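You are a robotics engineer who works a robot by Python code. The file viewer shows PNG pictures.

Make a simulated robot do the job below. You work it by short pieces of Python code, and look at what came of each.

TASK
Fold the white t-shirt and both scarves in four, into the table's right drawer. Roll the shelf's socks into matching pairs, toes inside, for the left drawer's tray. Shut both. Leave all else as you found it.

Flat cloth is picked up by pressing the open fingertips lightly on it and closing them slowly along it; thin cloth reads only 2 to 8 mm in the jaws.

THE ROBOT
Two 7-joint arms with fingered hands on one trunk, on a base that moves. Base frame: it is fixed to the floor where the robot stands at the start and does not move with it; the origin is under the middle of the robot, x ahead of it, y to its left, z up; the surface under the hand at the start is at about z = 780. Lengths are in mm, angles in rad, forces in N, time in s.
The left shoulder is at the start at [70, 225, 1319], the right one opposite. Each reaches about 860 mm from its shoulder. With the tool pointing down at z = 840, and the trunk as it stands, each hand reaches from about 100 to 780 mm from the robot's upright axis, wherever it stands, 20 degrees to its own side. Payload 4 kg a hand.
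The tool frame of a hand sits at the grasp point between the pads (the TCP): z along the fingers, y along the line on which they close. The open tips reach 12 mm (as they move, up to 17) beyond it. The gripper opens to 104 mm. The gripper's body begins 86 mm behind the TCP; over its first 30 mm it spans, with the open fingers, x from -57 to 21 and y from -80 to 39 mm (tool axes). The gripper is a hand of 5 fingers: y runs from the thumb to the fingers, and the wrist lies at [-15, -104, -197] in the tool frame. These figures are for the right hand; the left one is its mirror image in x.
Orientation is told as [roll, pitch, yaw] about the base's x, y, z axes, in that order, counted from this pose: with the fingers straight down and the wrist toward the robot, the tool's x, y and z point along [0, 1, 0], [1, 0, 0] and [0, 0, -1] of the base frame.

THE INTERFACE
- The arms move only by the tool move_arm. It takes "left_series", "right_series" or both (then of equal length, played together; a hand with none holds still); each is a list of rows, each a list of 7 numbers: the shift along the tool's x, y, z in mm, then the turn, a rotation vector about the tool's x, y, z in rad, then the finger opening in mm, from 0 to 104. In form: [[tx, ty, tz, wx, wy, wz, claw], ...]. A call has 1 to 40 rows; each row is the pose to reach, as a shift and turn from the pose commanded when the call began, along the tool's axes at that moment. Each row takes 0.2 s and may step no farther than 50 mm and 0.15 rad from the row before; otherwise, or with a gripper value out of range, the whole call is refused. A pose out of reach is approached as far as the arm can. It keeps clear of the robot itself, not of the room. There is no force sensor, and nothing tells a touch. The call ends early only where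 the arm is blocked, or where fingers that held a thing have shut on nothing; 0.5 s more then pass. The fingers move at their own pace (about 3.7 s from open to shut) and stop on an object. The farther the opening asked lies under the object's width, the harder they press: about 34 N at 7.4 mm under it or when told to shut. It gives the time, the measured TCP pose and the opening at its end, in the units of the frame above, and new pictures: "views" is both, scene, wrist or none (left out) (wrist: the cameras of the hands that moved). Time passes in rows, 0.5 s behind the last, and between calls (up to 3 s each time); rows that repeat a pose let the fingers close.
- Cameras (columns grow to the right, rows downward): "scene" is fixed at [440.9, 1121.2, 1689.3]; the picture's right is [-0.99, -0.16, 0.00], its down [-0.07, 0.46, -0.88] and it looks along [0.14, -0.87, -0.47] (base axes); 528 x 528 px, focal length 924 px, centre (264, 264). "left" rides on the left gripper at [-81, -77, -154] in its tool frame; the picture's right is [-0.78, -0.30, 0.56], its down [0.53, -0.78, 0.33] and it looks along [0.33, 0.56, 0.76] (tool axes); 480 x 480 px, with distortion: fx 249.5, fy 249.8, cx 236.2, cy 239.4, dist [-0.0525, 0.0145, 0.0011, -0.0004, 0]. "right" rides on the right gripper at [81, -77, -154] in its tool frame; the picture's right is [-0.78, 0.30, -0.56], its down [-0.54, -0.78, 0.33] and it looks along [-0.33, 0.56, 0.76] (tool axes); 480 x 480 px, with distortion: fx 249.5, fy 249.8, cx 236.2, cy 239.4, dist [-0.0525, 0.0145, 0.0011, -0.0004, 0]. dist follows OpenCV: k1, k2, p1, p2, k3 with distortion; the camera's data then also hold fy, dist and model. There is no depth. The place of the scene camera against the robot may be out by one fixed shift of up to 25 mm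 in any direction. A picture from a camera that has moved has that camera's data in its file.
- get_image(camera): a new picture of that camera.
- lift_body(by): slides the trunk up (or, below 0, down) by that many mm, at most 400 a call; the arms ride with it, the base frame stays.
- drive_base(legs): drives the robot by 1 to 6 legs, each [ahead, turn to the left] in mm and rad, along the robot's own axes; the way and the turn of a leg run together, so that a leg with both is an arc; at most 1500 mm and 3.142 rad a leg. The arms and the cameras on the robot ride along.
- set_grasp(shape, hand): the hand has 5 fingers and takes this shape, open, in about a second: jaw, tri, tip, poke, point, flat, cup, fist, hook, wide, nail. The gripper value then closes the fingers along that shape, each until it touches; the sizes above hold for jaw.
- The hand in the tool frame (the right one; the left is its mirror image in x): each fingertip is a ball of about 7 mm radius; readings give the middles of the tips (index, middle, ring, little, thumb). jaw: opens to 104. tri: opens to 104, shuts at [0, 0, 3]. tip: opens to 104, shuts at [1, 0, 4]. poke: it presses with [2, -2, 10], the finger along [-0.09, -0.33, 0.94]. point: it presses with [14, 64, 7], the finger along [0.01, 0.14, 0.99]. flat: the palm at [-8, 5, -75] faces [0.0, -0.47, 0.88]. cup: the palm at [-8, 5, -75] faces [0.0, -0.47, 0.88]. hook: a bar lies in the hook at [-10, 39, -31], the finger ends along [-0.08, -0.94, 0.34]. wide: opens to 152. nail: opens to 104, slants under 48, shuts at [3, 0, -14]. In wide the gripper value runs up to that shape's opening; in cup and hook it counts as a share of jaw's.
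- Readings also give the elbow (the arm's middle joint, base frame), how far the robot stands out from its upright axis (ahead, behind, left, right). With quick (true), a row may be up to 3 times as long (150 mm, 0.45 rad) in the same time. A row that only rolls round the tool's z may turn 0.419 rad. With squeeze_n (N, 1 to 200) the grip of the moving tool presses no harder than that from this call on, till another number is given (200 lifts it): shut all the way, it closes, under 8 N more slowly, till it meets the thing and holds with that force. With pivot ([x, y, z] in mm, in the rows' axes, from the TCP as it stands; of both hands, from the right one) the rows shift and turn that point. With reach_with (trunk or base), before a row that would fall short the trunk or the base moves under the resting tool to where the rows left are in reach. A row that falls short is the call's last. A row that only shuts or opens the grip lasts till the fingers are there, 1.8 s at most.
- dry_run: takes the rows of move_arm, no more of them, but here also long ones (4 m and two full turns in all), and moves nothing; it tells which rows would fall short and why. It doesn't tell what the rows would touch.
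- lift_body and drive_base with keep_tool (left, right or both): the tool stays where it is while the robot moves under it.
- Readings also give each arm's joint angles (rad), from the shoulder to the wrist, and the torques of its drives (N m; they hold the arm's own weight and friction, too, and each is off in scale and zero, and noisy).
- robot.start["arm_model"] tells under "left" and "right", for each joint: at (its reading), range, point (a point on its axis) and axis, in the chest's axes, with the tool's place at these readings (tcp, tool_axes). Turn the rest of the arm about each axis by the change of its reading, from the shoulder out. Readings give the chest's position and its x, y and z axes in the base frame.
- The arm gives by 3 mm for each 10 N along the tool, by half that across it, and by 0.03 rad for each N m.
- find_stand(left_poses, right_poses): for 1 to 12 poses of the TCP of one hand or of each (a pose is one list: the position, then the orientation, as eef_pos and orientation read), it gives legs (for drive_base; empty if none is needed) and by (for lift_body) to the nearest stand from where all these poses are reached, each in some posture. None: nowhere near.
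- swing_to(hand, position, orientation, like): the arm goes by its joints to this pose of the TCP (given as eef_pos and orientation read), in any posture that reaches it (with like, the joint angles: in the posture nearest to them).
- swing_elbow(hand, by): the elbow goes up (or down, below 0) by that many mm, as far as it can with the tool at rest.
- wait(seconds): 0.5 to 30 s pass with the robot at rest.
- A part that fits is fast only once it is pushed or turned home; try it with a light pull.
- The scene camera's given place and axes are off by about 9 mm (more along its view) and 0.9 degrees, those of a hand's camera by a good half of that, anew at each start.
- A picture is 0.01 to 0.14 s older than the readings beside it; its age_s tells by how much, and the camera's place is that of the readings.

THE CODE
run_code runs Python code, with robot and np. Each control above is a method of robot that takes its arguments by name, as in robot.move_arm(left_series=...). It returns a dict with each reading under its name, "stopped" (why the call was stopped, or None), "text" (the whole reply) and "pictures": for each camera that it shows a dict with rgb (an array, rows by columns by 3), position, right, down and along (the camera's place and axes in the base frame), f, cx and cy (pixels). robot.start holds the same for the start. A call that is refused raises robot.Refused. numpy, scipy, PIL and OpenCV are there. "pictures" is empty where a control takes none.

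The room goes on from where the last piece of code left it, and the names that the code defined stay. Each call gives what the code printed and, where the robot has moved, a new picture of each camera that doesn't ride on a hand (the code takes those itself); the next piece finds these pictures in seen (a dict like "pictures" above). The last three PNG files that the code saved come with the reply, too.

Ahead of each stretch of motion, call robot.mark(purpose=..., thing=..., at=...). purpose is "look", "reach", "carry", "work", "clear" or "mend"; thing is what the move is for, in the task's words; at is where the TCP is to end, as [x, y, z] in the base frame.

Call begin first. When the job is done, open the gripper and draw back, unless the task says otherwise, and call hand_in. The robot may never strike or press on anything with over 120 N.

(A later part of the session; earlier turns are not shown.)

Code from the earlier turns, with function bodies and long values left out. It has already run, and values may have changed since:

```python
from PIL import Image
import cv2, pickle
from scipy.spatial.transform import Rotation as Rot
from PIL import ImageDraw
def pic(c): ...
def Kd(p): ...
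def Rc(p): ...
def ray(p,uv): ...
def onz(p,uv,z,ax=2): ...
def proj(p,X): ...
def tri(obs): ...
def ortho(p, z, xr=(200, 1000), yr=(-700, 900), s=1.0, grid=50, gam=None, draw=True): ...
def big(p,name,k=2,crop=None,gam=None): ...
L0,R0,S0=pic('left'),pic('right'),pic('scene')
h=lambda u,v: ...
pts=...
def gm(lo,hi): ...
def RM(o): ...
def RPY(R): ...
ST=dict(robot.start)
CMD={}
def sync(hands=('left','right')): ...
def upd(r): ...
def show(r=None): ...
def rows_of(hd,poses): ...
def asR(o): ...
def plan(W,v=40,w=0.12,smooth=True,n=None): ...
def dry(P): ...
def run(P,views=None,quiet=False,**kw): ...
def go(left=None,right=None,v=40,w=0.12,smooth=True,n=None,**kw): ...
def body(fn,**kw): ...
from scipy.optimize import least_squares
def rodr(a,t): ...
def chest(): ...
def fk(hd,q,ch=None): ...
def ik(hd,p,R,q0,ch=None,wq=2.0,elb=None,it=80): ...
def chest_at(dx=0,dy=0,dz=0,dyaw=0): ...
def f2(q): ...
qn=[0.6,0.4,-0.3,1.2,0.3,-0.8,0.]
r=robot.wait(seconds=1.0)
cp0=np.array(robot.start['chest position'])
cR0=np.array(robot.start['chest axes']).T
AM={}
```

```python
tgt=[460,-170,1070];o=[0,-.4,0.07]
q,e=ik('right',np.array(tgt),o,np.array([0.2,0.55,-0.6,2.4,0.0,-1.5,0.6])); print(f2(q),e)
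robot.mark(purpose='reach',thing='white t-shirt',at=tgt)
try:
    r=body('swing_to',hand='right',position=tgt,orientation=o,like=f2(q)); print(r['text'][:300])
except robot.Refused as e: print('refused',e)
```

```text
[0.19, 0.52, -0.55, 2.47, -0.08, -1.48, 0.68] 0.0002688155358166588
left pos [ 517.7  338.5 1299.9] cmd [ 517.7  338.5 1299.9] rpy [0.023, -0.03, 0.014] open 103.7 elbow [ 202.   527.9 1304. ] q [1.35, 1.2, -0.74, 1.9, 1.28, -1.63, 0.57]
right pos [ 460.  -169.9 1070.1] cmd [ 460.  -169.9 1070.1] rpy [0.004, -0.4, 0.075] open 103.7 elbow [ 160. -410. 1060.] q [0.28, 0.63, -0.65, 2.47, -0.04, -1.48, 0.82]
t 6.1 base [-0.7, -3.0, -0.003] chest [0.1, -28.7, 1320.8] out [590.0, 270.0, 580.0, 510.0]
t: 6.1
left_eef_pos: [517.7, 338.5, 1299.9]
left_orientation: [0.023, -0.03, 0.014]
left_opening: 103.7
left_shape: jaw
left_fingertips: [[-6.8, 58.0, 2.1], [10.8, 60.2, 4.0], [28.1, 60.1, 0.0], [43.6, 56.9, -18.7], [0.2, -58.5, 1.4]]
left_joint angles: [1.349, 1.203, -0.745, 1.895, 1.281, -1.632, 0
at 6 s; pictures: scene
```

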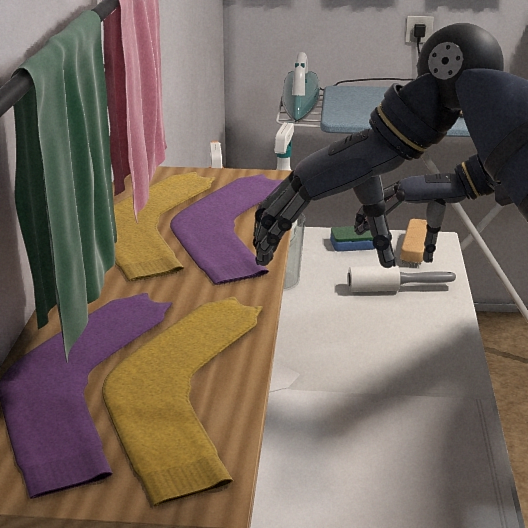

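```python
R1=pic('right'); S1=pic('scene')
P=plan({'left':[([465,335,1200],[0,-.2,.05],80),([445,330,1070],[0,-.4,.07],60)]})
r=dry(P)
if 'short' not in r['text']:
    robot.mark(purpose='reach',thing='white t-shirt',at=[445,330,1070])
    run(P)
L1=pic('left'); big(L1,'a.png'); big(R1,'b.png')
```

```text
7 rows: every row is in reach
left fingertips at the last pose, as now bent (base frame): [[501.0, 329.0, 1087.0], [501.0, 346.0, 1087.0], [499.0, 363.0, 1091.0], [488.0, 377.0, 1107.0], [392.0, 327.0, 1042.0]]
left pos [ 445.9  331.3 1067.4] cmd [ 445.  330. 1070.] rpy [0.0, -0.396, 0.066] open 60.6 elbow [  70.1  555.  1331. ] q [0.65, 1.66, -1.2, 2.39, -0.03, -0.79, 1.68]
right pos [ 460.2 -169.9 1070.1] cmd [ 460.  -169.9 1070.1] rpy [0.004, -0.4, 0.075] open 103.7 elbow [ 160. -410. 1060.] q [0.28, 0.63, -0.65, 2.47, -0.04, -1.48, 0.82]
t 8.6 base [-0.7, -3.0, -0.003] chest [0.1, -28.6, 1320.8] out [530.0, 270.0, 600.0, 510.0]
at 9 s; pictures: scene, a.png, b.png
```

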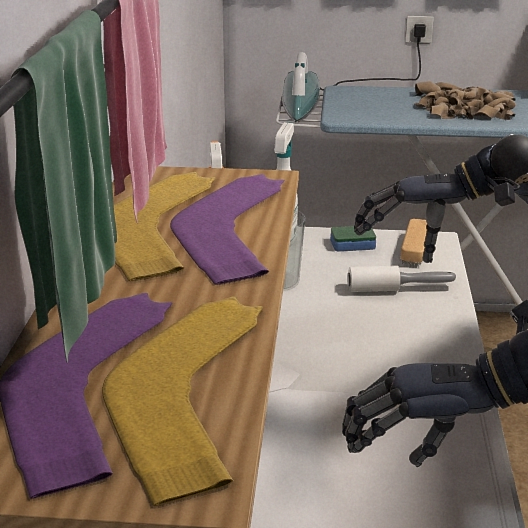

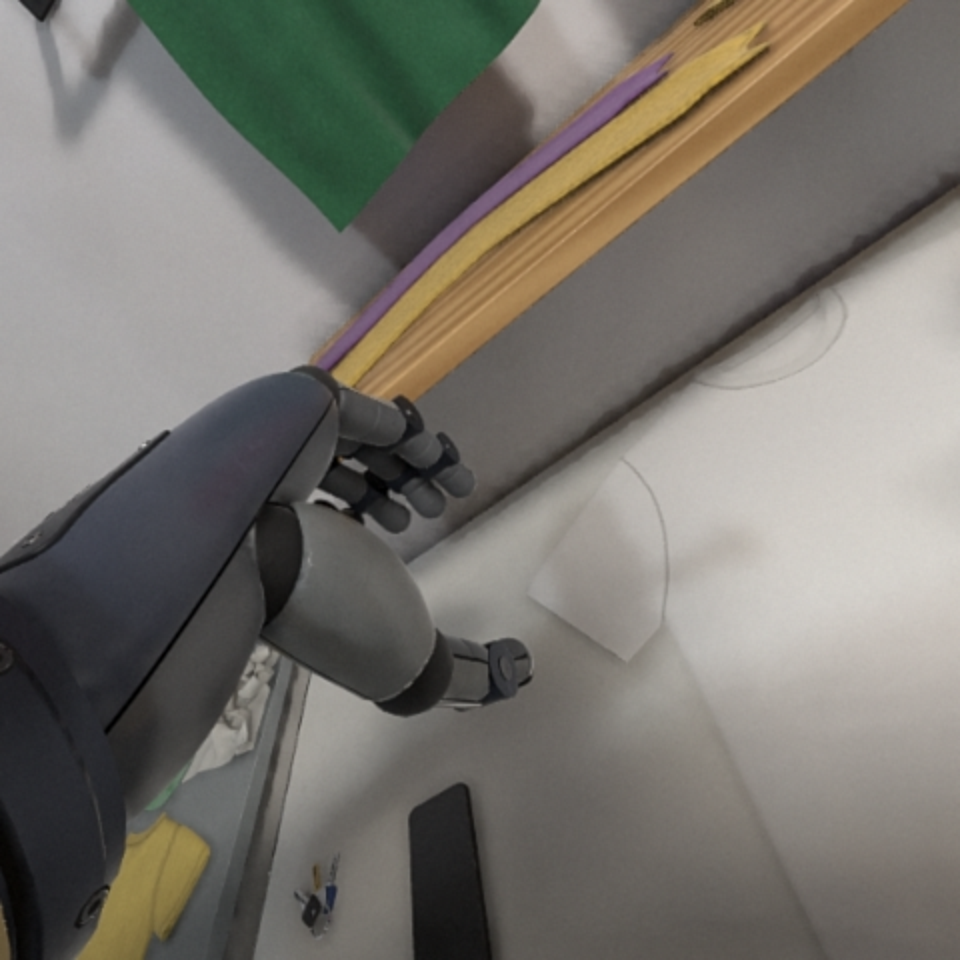

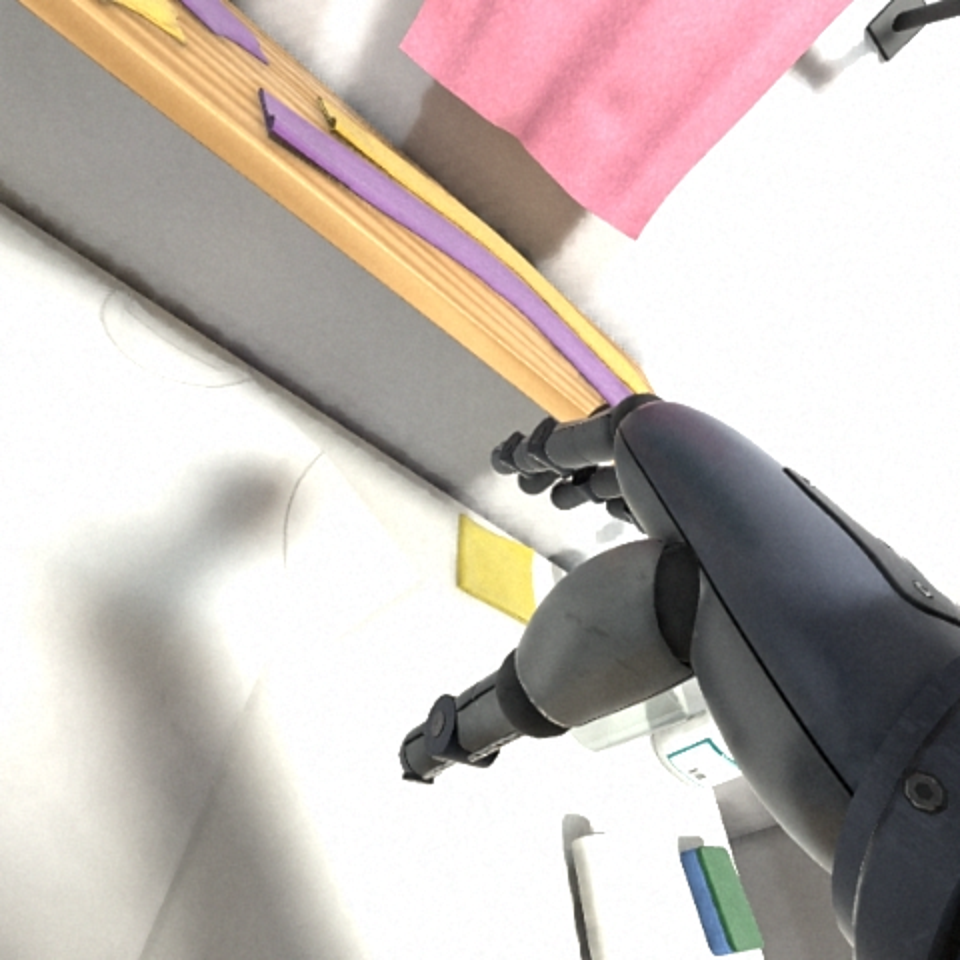

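```python
def avg(c,n=6):
    ps=[pic(c) for i in range(n)]; p=dict(ps[0]); p['rgb']=np.mean([q['rgb'].astype(float) for q in ps],0).round().astype(np.uint8); return p
def loc(k=3.,sig=25):
    def f(im):
        g=im.astype(np.float32); b=cv2.GaussianBlur(g,(0,0),sig); return np.clip(140+k*(g-b)+0.3*(b-140),0,255).astype(np.uint8)
    return f
L1=avg('left');R1=avg('right');S1=avg('scene')
print('Lsh',tri([(L0,h(678,644)),(L1,h(627,661))]))
print('Larm',tri([(L0,h(697,612)),(L1,h(664,624))]))
print('Lcuff',tri([(L0,h(573,587)),(L1,h(529,594))]))
print('collarR',tri([(R1,h(122,286)),(L1,h(832,286))]),'collarL?',tri([(R1,h(255,374)),(L1,h(832,286))]),tri([(R1,h(122,286)),(L1,h(695,380))]))
ortho(L1,783,xr=(200,1000),yr=(-100,800),s=1.2,gam=loc(4)).save('a.png')
ortho(R1,783,xr=(200,1000),yr=(-700,300),s=1.2,gam=loc(6)).save('b.png')
big(S1,'c.png')
```

```text
Lsh (array([559.3, 381.2, 787.5]), [0.7, 0.7])
Larm (array([586. , 343.4, 775.9]), [0.0, 0.0])
Lcuff (array([692.4, 481.3, 772.9]), [0.2, 0.2])
collarR (array([693.3,  99.2, 918.5]), [1.7, 1.7]) collarL? (array([893.4,  23.5, 781.3]), [0.2, 0.2]) (array([882.2, 201.5, 778.3]), [1.7, 1.7])
at 9 s; pictures: a.png, b.png, c.png
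```

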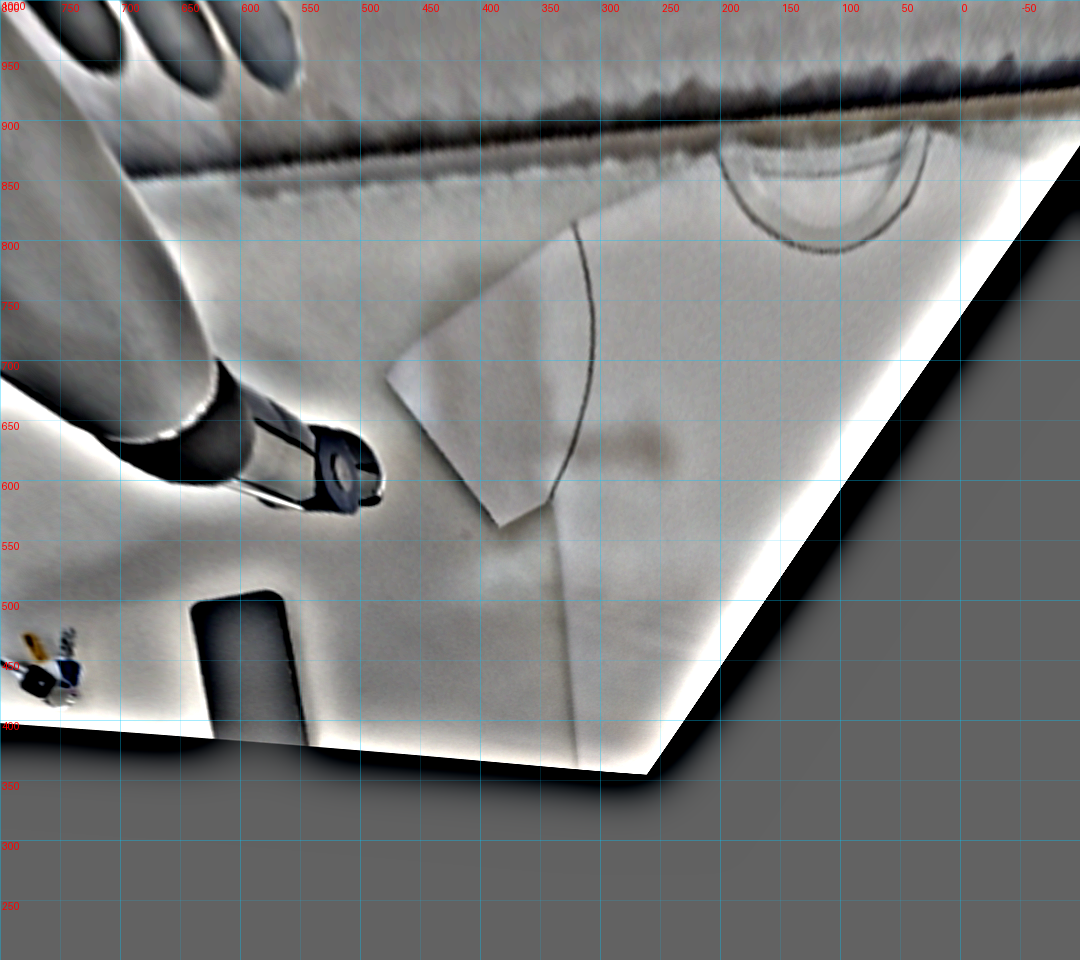

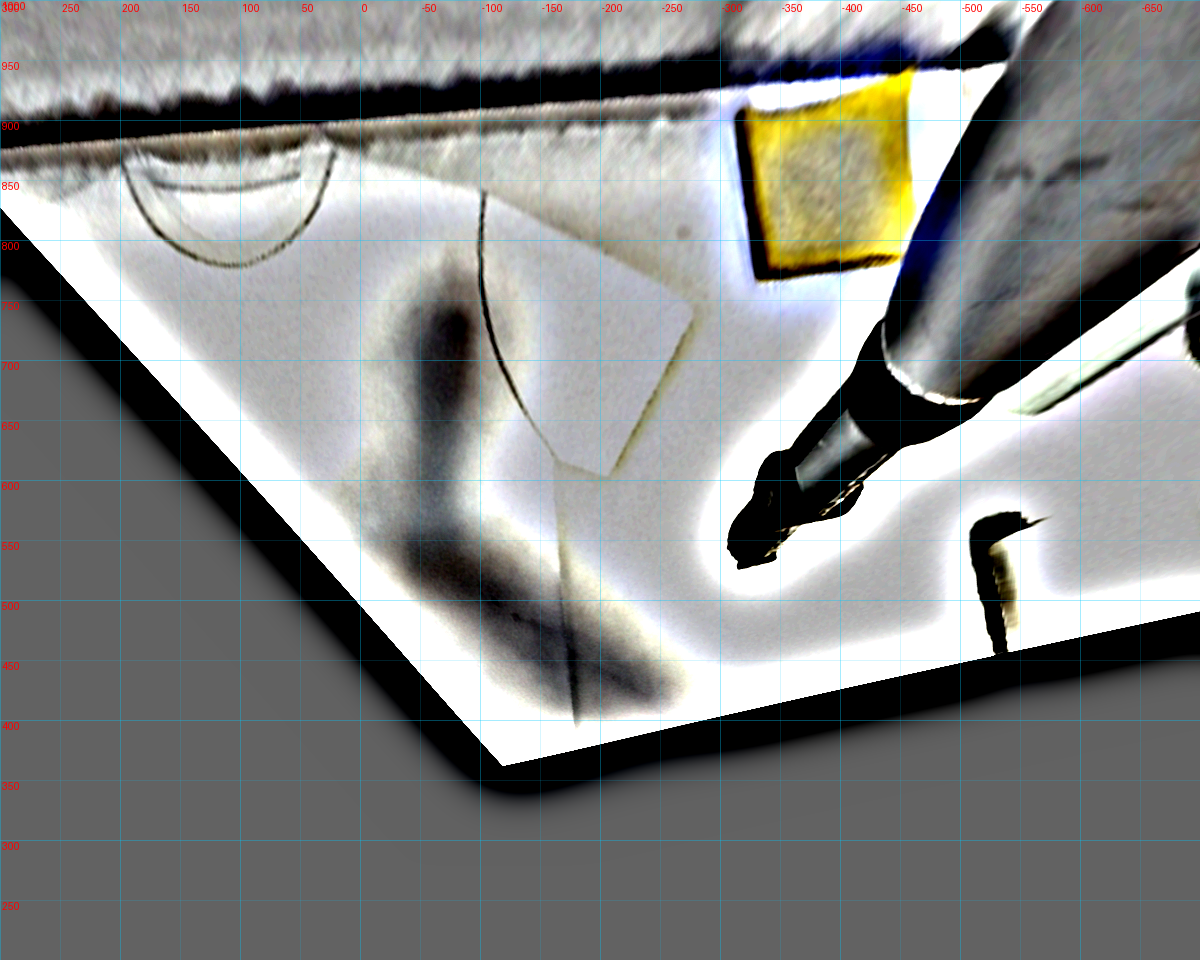

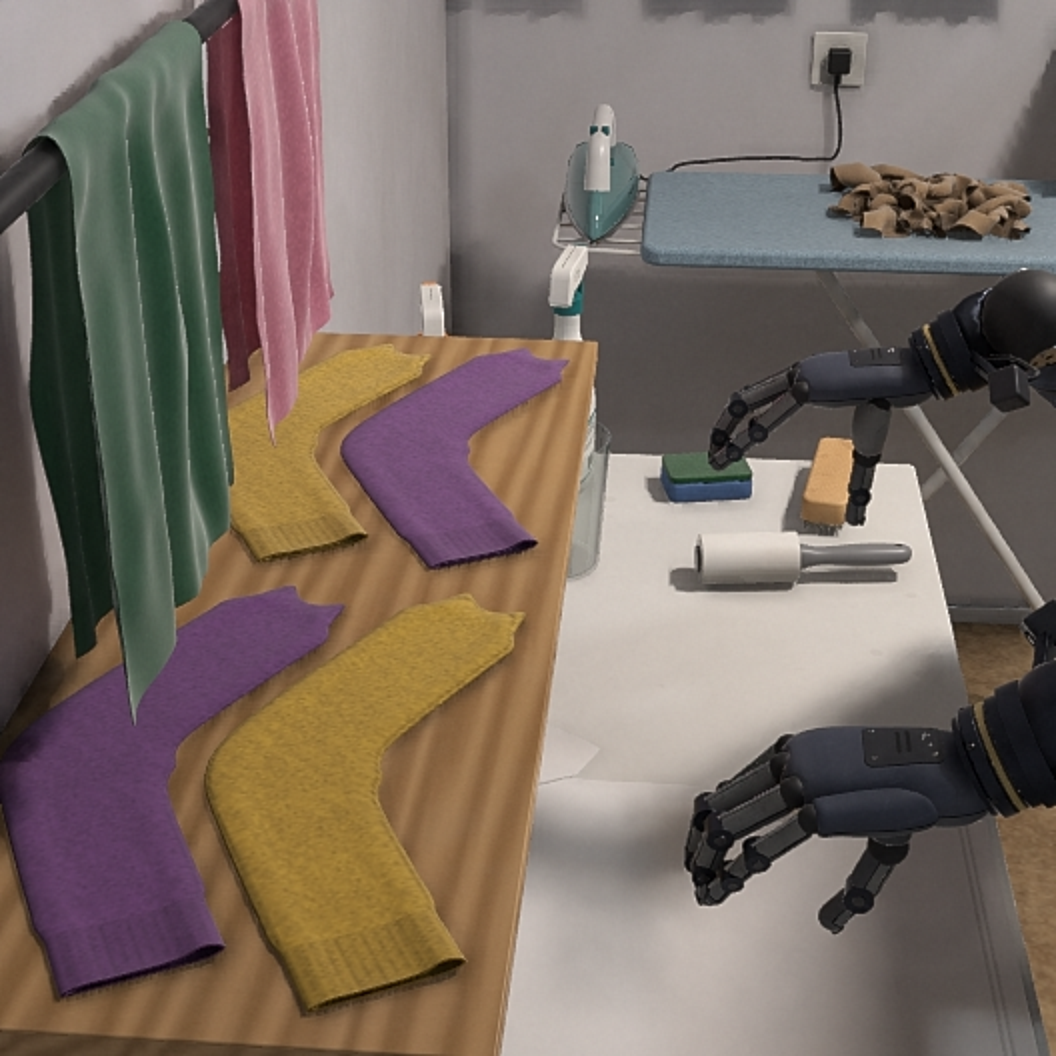

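```python
robot.mark(purpose='reach',thing='white t-shirt',at=[250,330,920])
r=body('drive_base',legs=[[-190,0.073]])
r=body('lift_body',by=-130)
print(ST['chest axes'])
L2=avg('left');R2=avg('right'); big(L2,'a.png'); big(R2,'b.png')
```

```text
left pos [ 229.5  356.6 1068.5] cmd [ 229.5  356.6 1068.5] rpy [0.0, -0.398, 0.14] open 60.6 elbow [-161.  552. 1332.] q [0.65, 1.66, -1.2, 2.39, -0.02, -0.79, 1.67]
right pos [ 280.5 -142.7 1071.1] cmd [ 280.5 -142.7 1071.1] rpy [0.002, -0.401, 0.148] open 103.7 elbow [   1.  -404.  1059.9] q [0.28, 0.63, -0.65, 2.47, -0.04, -1.48, 0.82]
t 10.6 base [-190.0, -4.8, 0.071] chest [-189.0, -35.6, 1320.9] out [530.0, 270.0, 600.0, 510.0]
left pos [230.  357.5 938.8] cmd [230.  357.5 938.8] rpy [0.004, -0.395, 0.138] open 60.6 elbow [-161.  552. 1201.] q [0.69, 1.66, -1.24, 2.4, -0.02, -0.79, 1.66]
right pos [ 281.7 -142.5  942.6] cmd [ 281.7 -142.5  942.6] rpy [0.002, -0.4, 0.148] open 103.7 elbow [  -0. -406.  932.] q [0.27, 0.64, -0.64, 2.48, -0.04, -1.48, 0.81]
t 12.8 base [-190.0, -4.8, 0.071] chest [-187.4, -32.8, 1191.8] out [530.0, 270.0, 600.0, 510.0]
[[0.9973, 0.0734, 0.0002], [-0.0734, 0.9971, 0.0218], [0.0014, -0.0218, 0.9998]]
at 13 s; pictures: scene, a.png, b.png
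```

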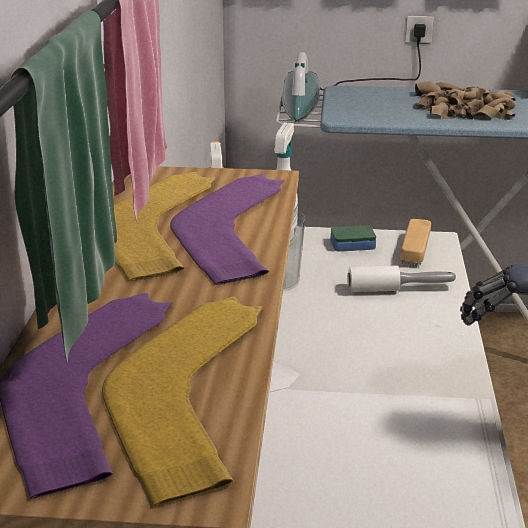

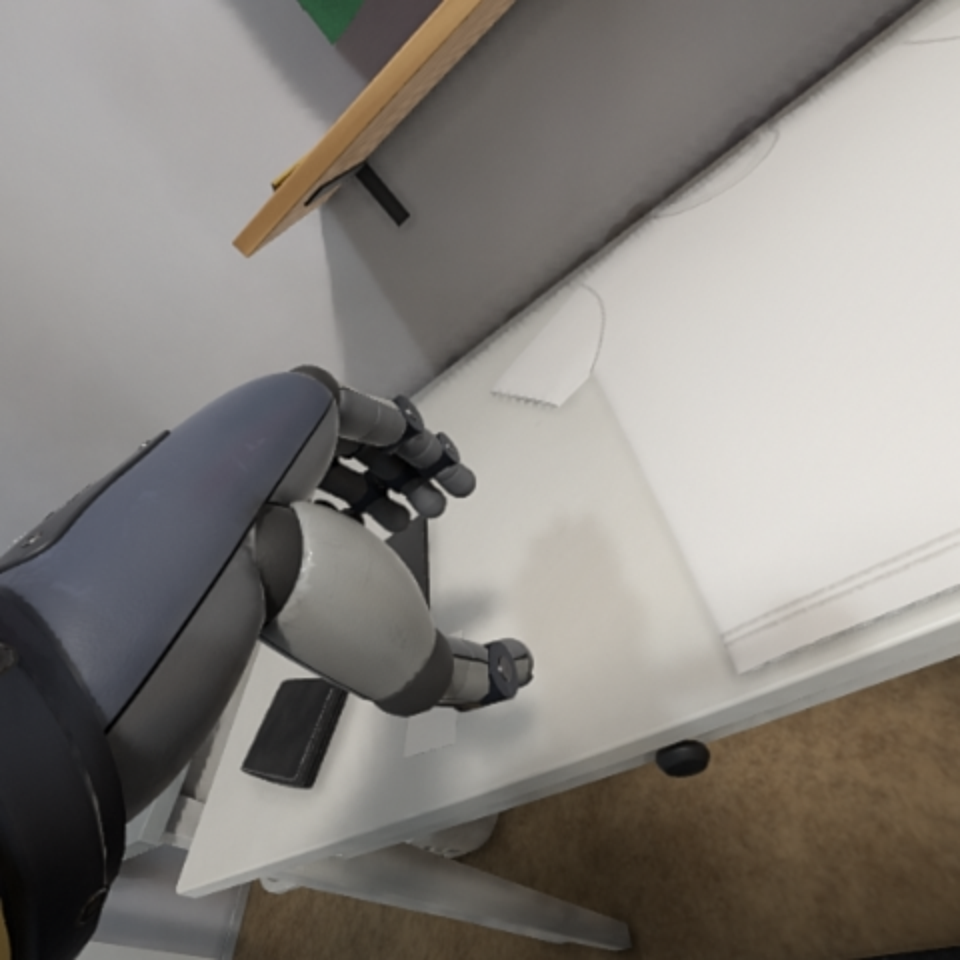

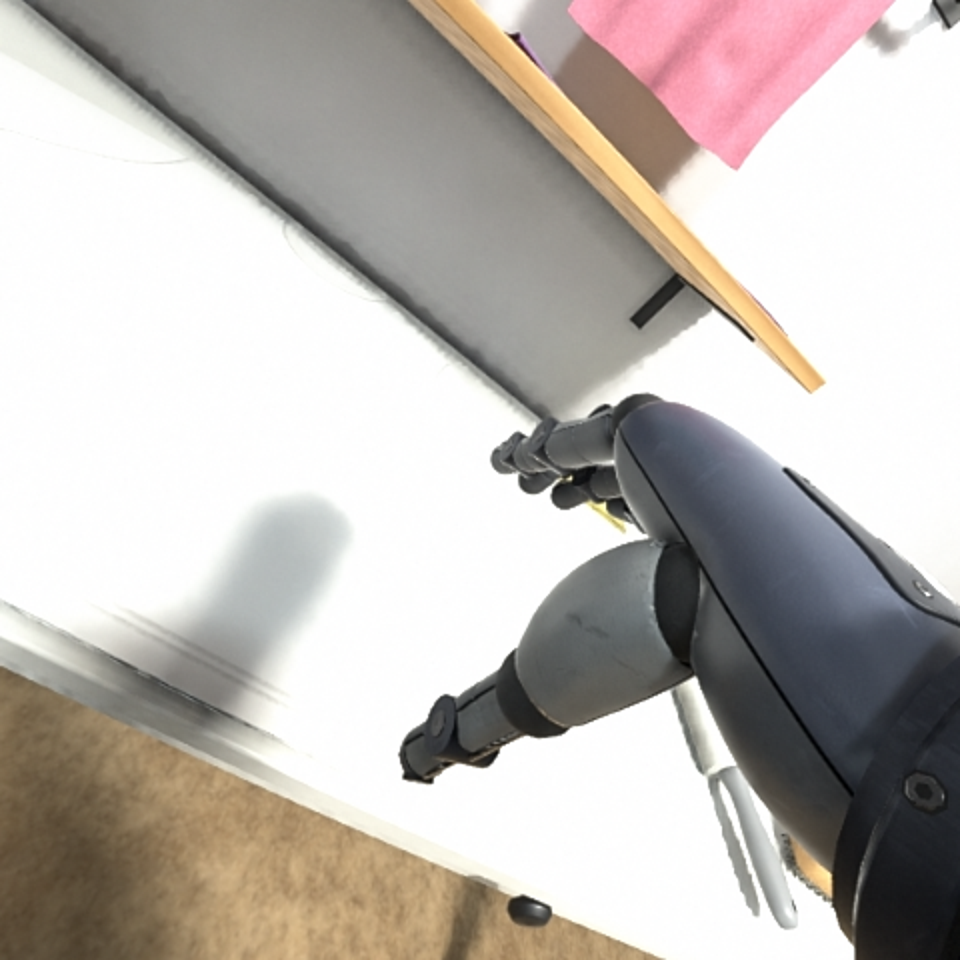

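```python
S2=avg('scene')
print('Lsl',tri([(L0,h(678,644)),(L1,h(627,661)),(L2,h(559,406))]))
print('Lcuff',tri([(L0,h(573,587)),(L1,h(529,594)),(L2,h(491,393))]))
print('paper',tri([(L0,h(641,897)),(L2,h(404,757))]))
print('collar',tri([(L1,h(832,286)),(L2,h(775,128)),(R1,h(255,374)),(R2,h(192,157))]))
print('pinkR',tri([(R1,h(636,239)),(R2,h(738,169)),(R0,h(566,381))]))
print('pinkL',tri([(R1,h(399,46)),(R2,h(568,11)),(R0,h(318,230))]))
print('greenL',tri([(L0,h(432,366)),(L1,h(342,232)),(L2,h(334,43))]))
ortho(L2,782,xr=(100,700),yr=(0,900),s=1.4,gam=loc(3)).save('a.png')
ortho(R2,782,xr=(100,700),yr=(-700,200),s=1.4,gam=loc(5)).save('b.png')
big(S2,'c.png',4,crop=(250,330,528,528),gam=loc(4,10))
```

```text
Lsl (array([560.1, 383. , 784.6]), [1.9, 0.6, 2.1])
Lcuff (array([689.4, 480.3, 778.3]), [1.4, 2.0, 2.6])
paper (array([302.3, 607.5, 700.2]), [29.6, 29.6])
collar (array([644.6,  92.5, 900.8]), [46.7, 37.0, 123.7, 110.9])
pinkR (array([ 832.4, -210.4, 1193.4]), [0.5, 0.1, 0.4])
pinkL (array([ 807.2,   34.5, 1171.4]), [1.9, 0.8, 1.2])
greenL (array([ 785. ,  386.7, 1172.2]), [1.3, 0.5, 1.2])
at 13 s; pictures: a.png, b.png, c.png
```

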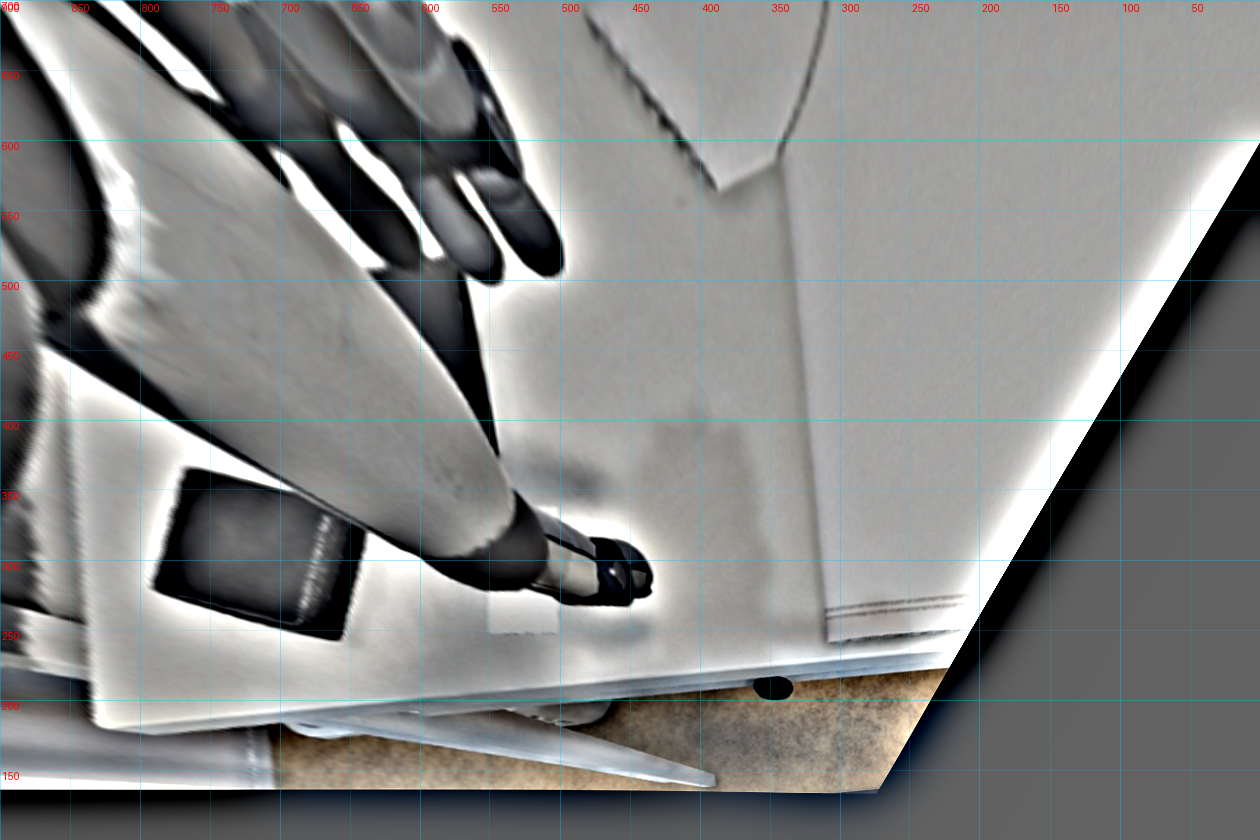

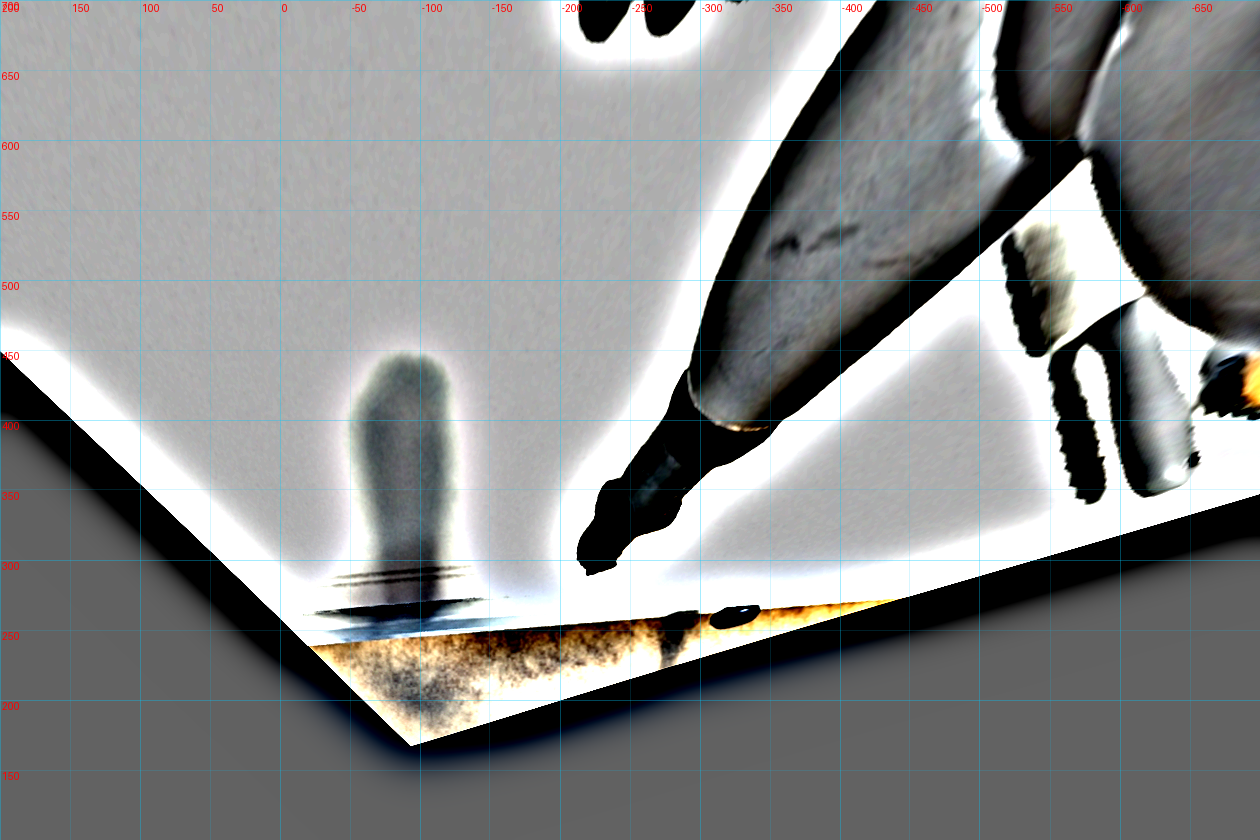

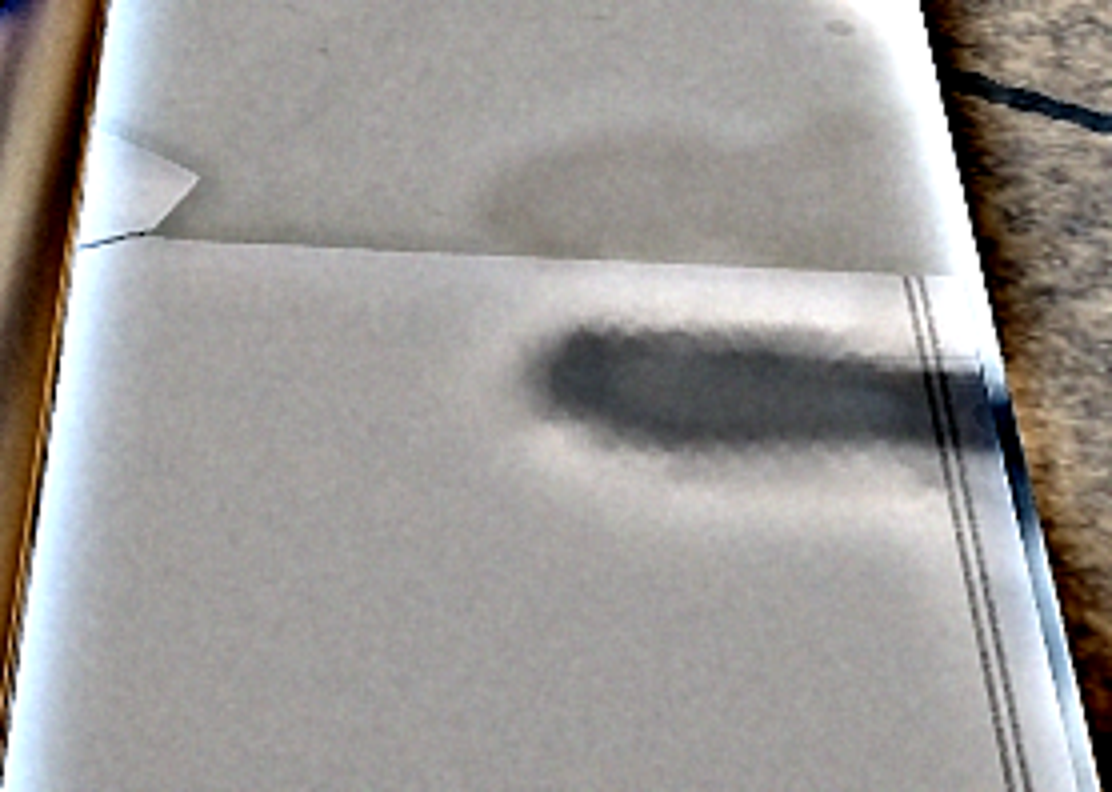

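```python
TA=0.076; TO=np.array([251.,0,0]); TZ=Rot.from_euler('z',TA).as_matrix()
def T(u,v,z): return TO+TZ@np.array([u,v,z],float)
def iT(P): return (np.array(P,float)-TO)@TZ
def O(roll=0,pitch=0,yaw=0): return TZ@RM([roll,pitch,yaw])
for p,c in((L0,'left'),(L1,'left'),(L2,'left'),(R0,'right'),(R1,'right'),(R2,'right'),(S0,'scene'),(S1,'scene'),(S2,'scene')): p['cam']=c
OBS=[v for k,v in pts.items() if k not in('sleeve','sleeve2','green corner','pink corner')]
OBS+=[[(L0,h(678,644)),(L1,h(627,661)),(L2,h(559,406))],[(L0,h(573,587)),(L1,h(529,594)),(L2,h(491,393))],
[(R1,h(636,239)),(R2,h(738,169)),(R0,h(566,381)),(S0,h(333,298))][:3],[(R1,h(399,46)),(R2,h(568,11)),(R0,h(318,230)),(S0,h(274,443))],
[(L0,h(432,366)),(L1,h(342,232)),(L2,h(334,43)),(S0,h(135,724))],
[(R1,h(255,374)),(L1,h(832,286)),(L2,h(950,27))][:2],[(R1,h(122,286)),(L1,h(695,380))],
[(R0,h(312,652)),(S0,(250+200/4-.4,330+179/4-.4))],[(R0,h(286,626)),(R1,h(263,675)),(S0,(250+145/4-.4,330+233/4-.4))],
[(R2,h(826,384)),(S0,h(598,342))],
[(R1,h(261,90)),(R0,h(180,349)),(S0,h(430,569))],[(R1,h(269,136)),(R0,h(179,445)),(S0,h(537,544))],
]
def tipw(r,hd,i): return np.array(r[hd+'_eef_pos'])+RM(r[hd+'_orientation'])@np.array(r[hd+'_fingertips'][i])
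FIX=[(S0,(385.0,259.5),np.array([517.7,338.6,1300.])+RM([.023,-.03,.014])@[.2,-58.5,1.4]),
     (S1,h(857,514),np.array([460.2,-169.9,1070.1])+RM([.004,-.4,.075])@[.5,-59.3,1.4])]
CAL={'left':np.zeros(6),'right':np.zeros(6),'scene':np.zeros(6)}
def cal(p,x=None):
    if p.get('cal'): return p
    x=CAL[p['cam']] if x is None else x
    R=Rc(p); q=dict(p); q['position']=p['position']+R@x[:3]; R2=R@Rot.from_rotvec(x[3:]).as_matrix()
    q['right'],q['down'],q['along']=R2.T; q['cal']=True; return q
def BA(OBS,FIX,ZP=[]):
    X0=np.array([tri(o)[0] for o in OBS])
    def f(x):
        C={c:x[6*i:6*i+6] for i,c in enumerate(('left','right','scene'))}; X=x[18:].reshape(-1,3); e=[]; cache={}
        def cc(p):
            if id(p) not in cache: cache[id(p)]=cal(p,C[p['cam']])
            return cache[id(p)]
        for o,P in zip(OBS,X):
            for p,uv in o: e+=list((proj(cc(p),P)-uv)/(0.8 if p['cam']!='scene' else 1.2))
        for p,uv,P in FIX: e+=list((proj(cc(p),P)-uv)/1.5)
        for i,z in ZP: e.append((X[i,2]-z)/2)
        for c in('left','right'): e+=list(C[c][:3]/3)+list(C[c][3:]/.006)
        e+=list(C['scene'][:3]/15)+list(C['scene'][3:]/.012)
        return np.array(e)
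    s=least_squares(f,np.r_[np.zeros(18),X0.ravel()],loss='soft_l1',x_scale=np.r_[np.tile([1,1,1,.002,.002,.002],3),np.ones(X0.size)])
    for i,c in enumerate(('left','right','scene')): CAL[c]=s.x[6*i:6*i+6]; print(c,CAL[c][:3],f2(np.degrees(CAL[c][3:])))
    for o,P in zip(OBS,s.x[18:].reshape(-1,3)): print(iT(P),[round(float(np.linalg.norm(proj(cal(p),P)-uv)),1) for p,uv in o])
    for p,uv,P in FIX: print('fix',proj(cal(p),P)-uv)
BA(OBS,FIX)
```

```text
left [6.3 4.5 0.5] [0.39, -0.25, 0.45]
right [-0.7 -2.2  2.9] [-0.03, -0.1, -0.15]
scene [ -8.   -9.  -36.2] [0.19, -0.44, -0.43]
[ 446.1   29.4 1098.2] [0.4, 0.4, 0.6]
[ 564.1   29.5 1098. ] [0.2, 0.2, 0.4]
[ 497.6   -7.7 1100. ] [0.4, 0.5, 0.6]
[ 535.3   63.9 1098.8] [0.1, 0.6, 1.4]
[ 498.1   85.1 1098.2] [0.3, 0.3, 0.6]
[ 415.6   63.4 1099.7] [0.6, 0.1, 1.1]
[ 377.6   85.2 1098.9] [1.0, 0.5, 1.7]
[ 373.2  431.8 1102.2] [0.2, 0.3]
[337.  357.7 780.6] [0.3, 0.3, 0.2]
[473.6 443.9 775.5] [0.3, 0.7, 0.5]
[ 565.8 -251.5 1191.7] [0.3, 0.4, 0.5]
[ 558.8   -6.4 1169.7] [1.4, 0.7, 1.0, 1.2]
[ 558.8  339.8 1169.2] [0.3, 0.1, 0.5, 0.2]
[636.7 -25.3 780.7] [1.3, 1.0]
[639.5 150.9 779.4] [1.4, 1.7]
[ 337.4 -239.4  771. ] [0.3, 0.5]
[ 359.3 -221.2  666.1] [5.7, 4.7, 39.3]
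[ 355.6 -403.9 1095.9] [0.2, 0.5]
[ 445.6   29.7 1100.7] [0.8, 1.0, 2.0]
[ 376.2   -7.4 1101. ] [0.1, 0.1, 0.1]
fix [0.4 0.6]
fix [-2.7 -0.1]
at 13 s; pictures: none, as the robot has not moved
```

```python
OBS=[o for i,o in enumerate(OBS) if i!=16]
import io,contextlib
with contextlib.redirect_stdout(io.StringIO()): BA(OBS,FIX)
print(CAL)
_pic=pic
def pic(c):
    p=_pic(c); p['cam']=c; return cal(p)
def ortho(p,z,xr=(-50,700),yr=(-600,600),s=1.0,grid=50,gam=None,draw=True):
    p=cal(p)
    xs=np.arange(xr[1],xr[0],-1/s); ys=np.arange(yr[1],yr[0],-1/s)
    Y,X=np.meshgrid(ys,xs)
    W=np.stack([X,Y,np.full_like(X,z)],-1)@TZ.T+TO
    uv=np.nan_to_num(proj(p,W),nan=-10).astype(np.float32)
    src=p['rgb'] if gam is None else gam(p['rgb'])
    I=Image.fromarray(cv2.remap(src,uv[...,0],uv[...,1],cv2.INTER_CUBIC))
    if not draw: return I
    D=ImageDraw.Draw(I,'RGBA')
    for x in range(int(np.ceil(xr[0]/grid))*grid,int(xr[1])+1,grid):
        r=(xr[1]-x)*s; D.line([(0,r),(I.width,r)],fill=(0,200,255,90 if x%100==0 else 40)); D.text((2,r),str(x),fill=(255,0,0))
    for y in range(int(np.ceil(yr[0]/grid))*grid,int(yr[1])+1,grid):
        c=(yr[1]-y)*s; D.line([(c,0),(c,I.height)],fill=(0,200,255,90 if y%100==0 else 40)); D.text((c+2,2),str(y),fill=(255,0,0))
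    return I
def show(r=None):
    if r is not None and r.get('stopped'): print('STOPPED:',r['stopped'])
    for hd in('left','right'):
        print(hd,'uvz',iT(ST[hd+'_eef_pos']),'cmd',iT(CMD[hd][0]),'rpy',f2(RPY(TZ.T@RM(ST[hd+'_orientation']))),'open',ST[hd+'_opening'],'elbow',iT(ST[hd+'_elbow']),'q',f2(ST[hd+'_joint angles']))
    b=ST['robot x, y, heading']
    print('t',ST['t'],'base uv',iT([b[0],b[1],0])[:2],'hd %.3f'%(b[2]-TA),'chest z',ST['chest position'][2],'out',ST['stands out'])
def tips(hd): return iT(np.array(ST[hd+'_eef_pos'])+np.array(ST[hd+'_fingertips'])@RM(ST[hd+'_orientation']).T)
def pt(p,uv,z): return iT(onz(cal(p),uv,z))
print(ST['left_fingertips'])
print('hemL',pt(L2,h(738,673),782),'edge',pt(L2,h(745,690),780),'hemR',pt(S2,(250+985/4,330+276/4),782),pt(R2,h(311,757),782))
TIPS={60.6:np.array(ST['left_fingertips'])*[-1,1,1],103.7:np.array(ST['right_fingertips'])}
P=plan({'left':[(T(34,287,830),O(0,0,-.7),40)],'right':[(T(34,-170,830),O(0,0,.7),40)]})
r=dry(P)
if 'short' not in r['text']:
    robot.mark(purpose='reach',thing='white t-shirt',at=list(T(34,287,795)))
    run(P)
    L3=avg('left');R3=avg('right'); big(L3,'a.png'); big(R3,'b.png'); print(ST['left_fingertips'],ST['right_fingertips'])
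```

```text
{'left': array([ 5.1,  4.3,  0.1,  0. , -0. ,  0. ]), 'right': array([-0.4, -2.4,  1. ,  0. , -0. , -0. ]), 'scene': array([ -6. ,  -5.2, -29.9,   0. ,  -0. ,  -0. ])}
[[-6.3, 36.7, 3.9], [11.0, 37.3, 3.9], [26.8, 38.3, 0.6], [41.9, 39.8, -11.8], [-0.3, -38.2, 3.4]]
hemL [ 11.5 307.6 782. ] edge [  3.3 308.3 780. ] hemR [   4.2 -185.5  782. ] [  12.7 -162.1  782. ]
8 rows: every row is in reach
left fingertips at the last pose, as now bent (base frame): [[289.0, 260.0, 825.0], [299.0, 274.0, 825.0], [309.0, 287.0, 829.0], [320.0, 298.0, 841.0], [232.0, 309.0, 826.0]]
right fingertips at the last pose, as now bent (base frame): [[335.0, -122.0, 826.0], [347.0, -133.0, 825.0], [359.0, -145.0, 829.0], [368.0, -158.0, 848.0], [256.0, -208.0, 827.0]]
left uvz [ 33.5 285.  829.1] cmd [ 34. 287. 830.] rpy [-0.0, -0.0, -0.7] open 40.1 elbow [-274.2  560.4 1118. ] q [0.88, 1.26, -1.33, 1.93, 1.25, -0.59, -0.01]
right uvz [  33.7 -170.7  828.3] cmd [  34. -170.  830.] rpy [-0.0, -0.0, 0.7] open 40.1 elbow [-257.4 -443.7  998. ] q [0.46, 0.87, -0.74, 2.04, 0.85, -1.08, 0.14]
t 15.7 base uv [-440.1   28.7] hd -0.005 chest z 1191.8 out [540.0, 270.0, 580.0, 570.0]
[[-6.1, 26.4, 4.4], [11.3, 27.3, 4.1], [26.5, 27.6, 0.1], [43.3, 30.8, -11.6], [0.0, -27.8, 3.3]] [[7.0, 27.2, 3.9], [-10.5, 27.0, 4.2], [-27.0, 27.7, -0.1], [-41.6, 30.0, -12.0], [0.3, -28.4, 3.3]]
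at 16 s; pictures: scene, a.png, b.png
```

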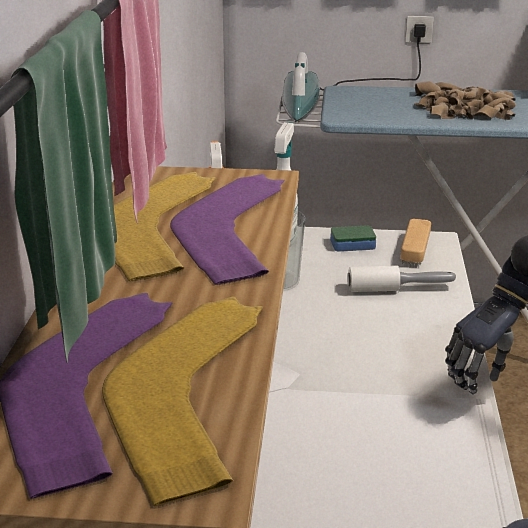

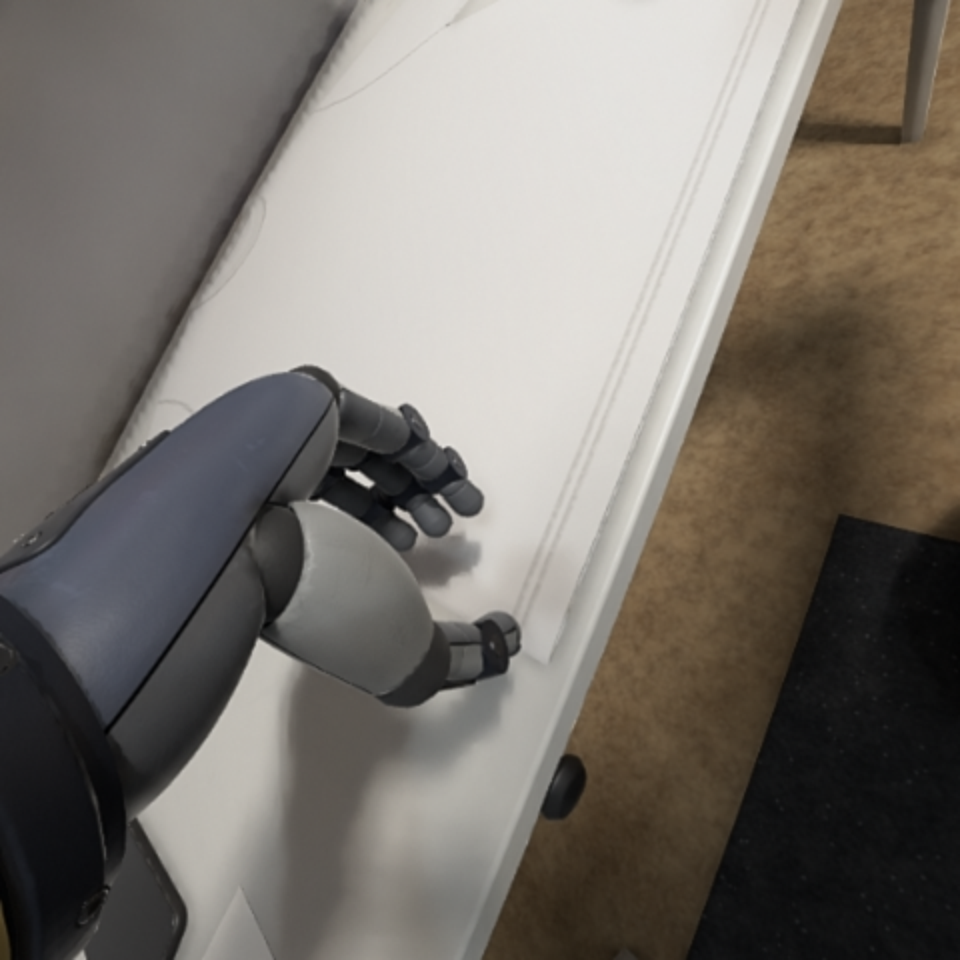

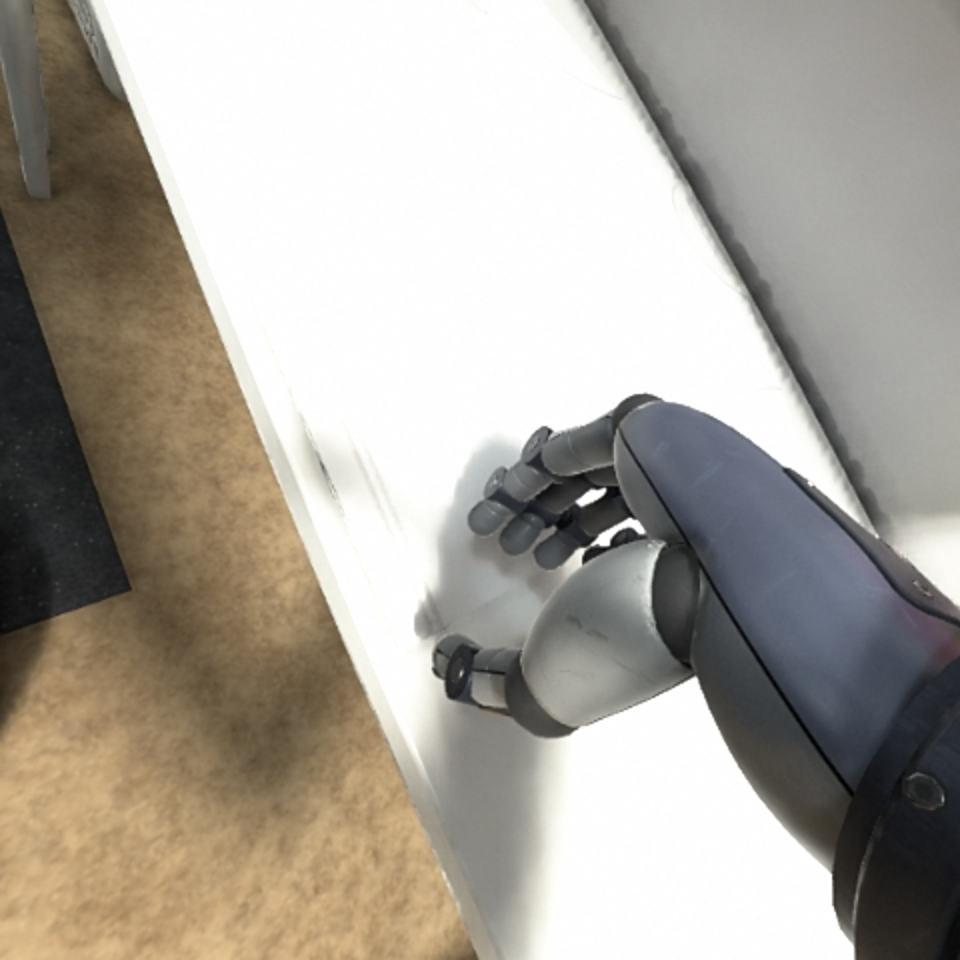

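```python
TIPS[40]=np.array(ST['right_fingertips'])
X,e=tri([(cal(L2),h(738,673)),(L3,h(546,665))]); print(iT(X),e, pt(L3,h(546,665),782))
print('edge L',pt(L3,h(585,680),780),pt(L3,h(700,330),780),' R side',pt(R3,h(470,613),782),pt(R3,h(520,585),782),'R hem',pt(R3,h(340,505),782))
print(ST['left_joint torques'],ST['right_joint torques'])
robot.mark(purpose='reach',thing='white t-shirt',at=list(T(37,286,791)))
go([(T(37,286,802),None,None),(T(37,286,791),None,None)],[(T(38,-169,802),None,None),(T(38,-169,791),None,None)],v=[25,6])
print(ST['left_joint torques'],ST['right_joint torques']); print(tips('left'),tips('right'))
L4=avg('left');R4=avg('right'); big(L4,'a.png',4,crop=(160,200,340,380)); big(R4,'b.png',4,crop=(150,200,330,380))
```

```text
[-23.6 296.8 851.4] [0.1, 0.1] [  8.9 309.2 782. ]
edge L [ -7.8 307.  780. ] [  0.7 150.2 780. ]  R side [  56.3 -188.1  782. ] [  91.7 -188.5  782. ] R hem [  16.3 -119.7  782. ]
[9.85, 6.83, 7.37, 2.75, -0.03, 0.77, 0.2] [12.39, 3.9, 8.64, 1.76, -0.35, 1.11, -0.16]
left uvz [ 36.9 283.7 793.4] cmd [ 37. 286. 791.] rpy [0.0, -0.01, -0.7] open 40.3 elbow [-264.8  552.7 1101. ] q [0.83, 1.21, -1.35, 1.85, 1.21, -0.52, -0.02]
right uvz [  37.9 -169.1  792.6] cmd [  38. -169.  791.] rpy [-0.0, -0.01, 0.7] open 40.3 elbow [-263.8 -435.2  985. ] q [0.42, 0.84, -0.77, 1.95, 0.81, -1.0, 0.1]
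t 16.6 base uv [-440.1   28.7] hd -0.005 chest z 1192.1 out [550.0, 270.0, 570.0, 560.0]
[7.72, 5.33, 4.73, 2.17, 0.01, 0.31, 0.19] [8.89, 4.23, 6.16, 0.27, -0.27, 0.38, -0.14]
[[ 53.3 262.1 789.3]
 [ 65.2 274.8 789.6]
 [ 75.1 286.3 793.6]
 [ 88.3 297.2 805.3]
 [ 15.7 301.5 789.8]] [[  54.2 -146.2  788.9]
 [  65.3 -159.7  788.7]
 [  76.4 -171.9  793. ]
 [  87.5 -181.7  805. ]
 [  16.  -187.1  789. ]]
at 17 s; pictures: scene, a.png, b.png
```

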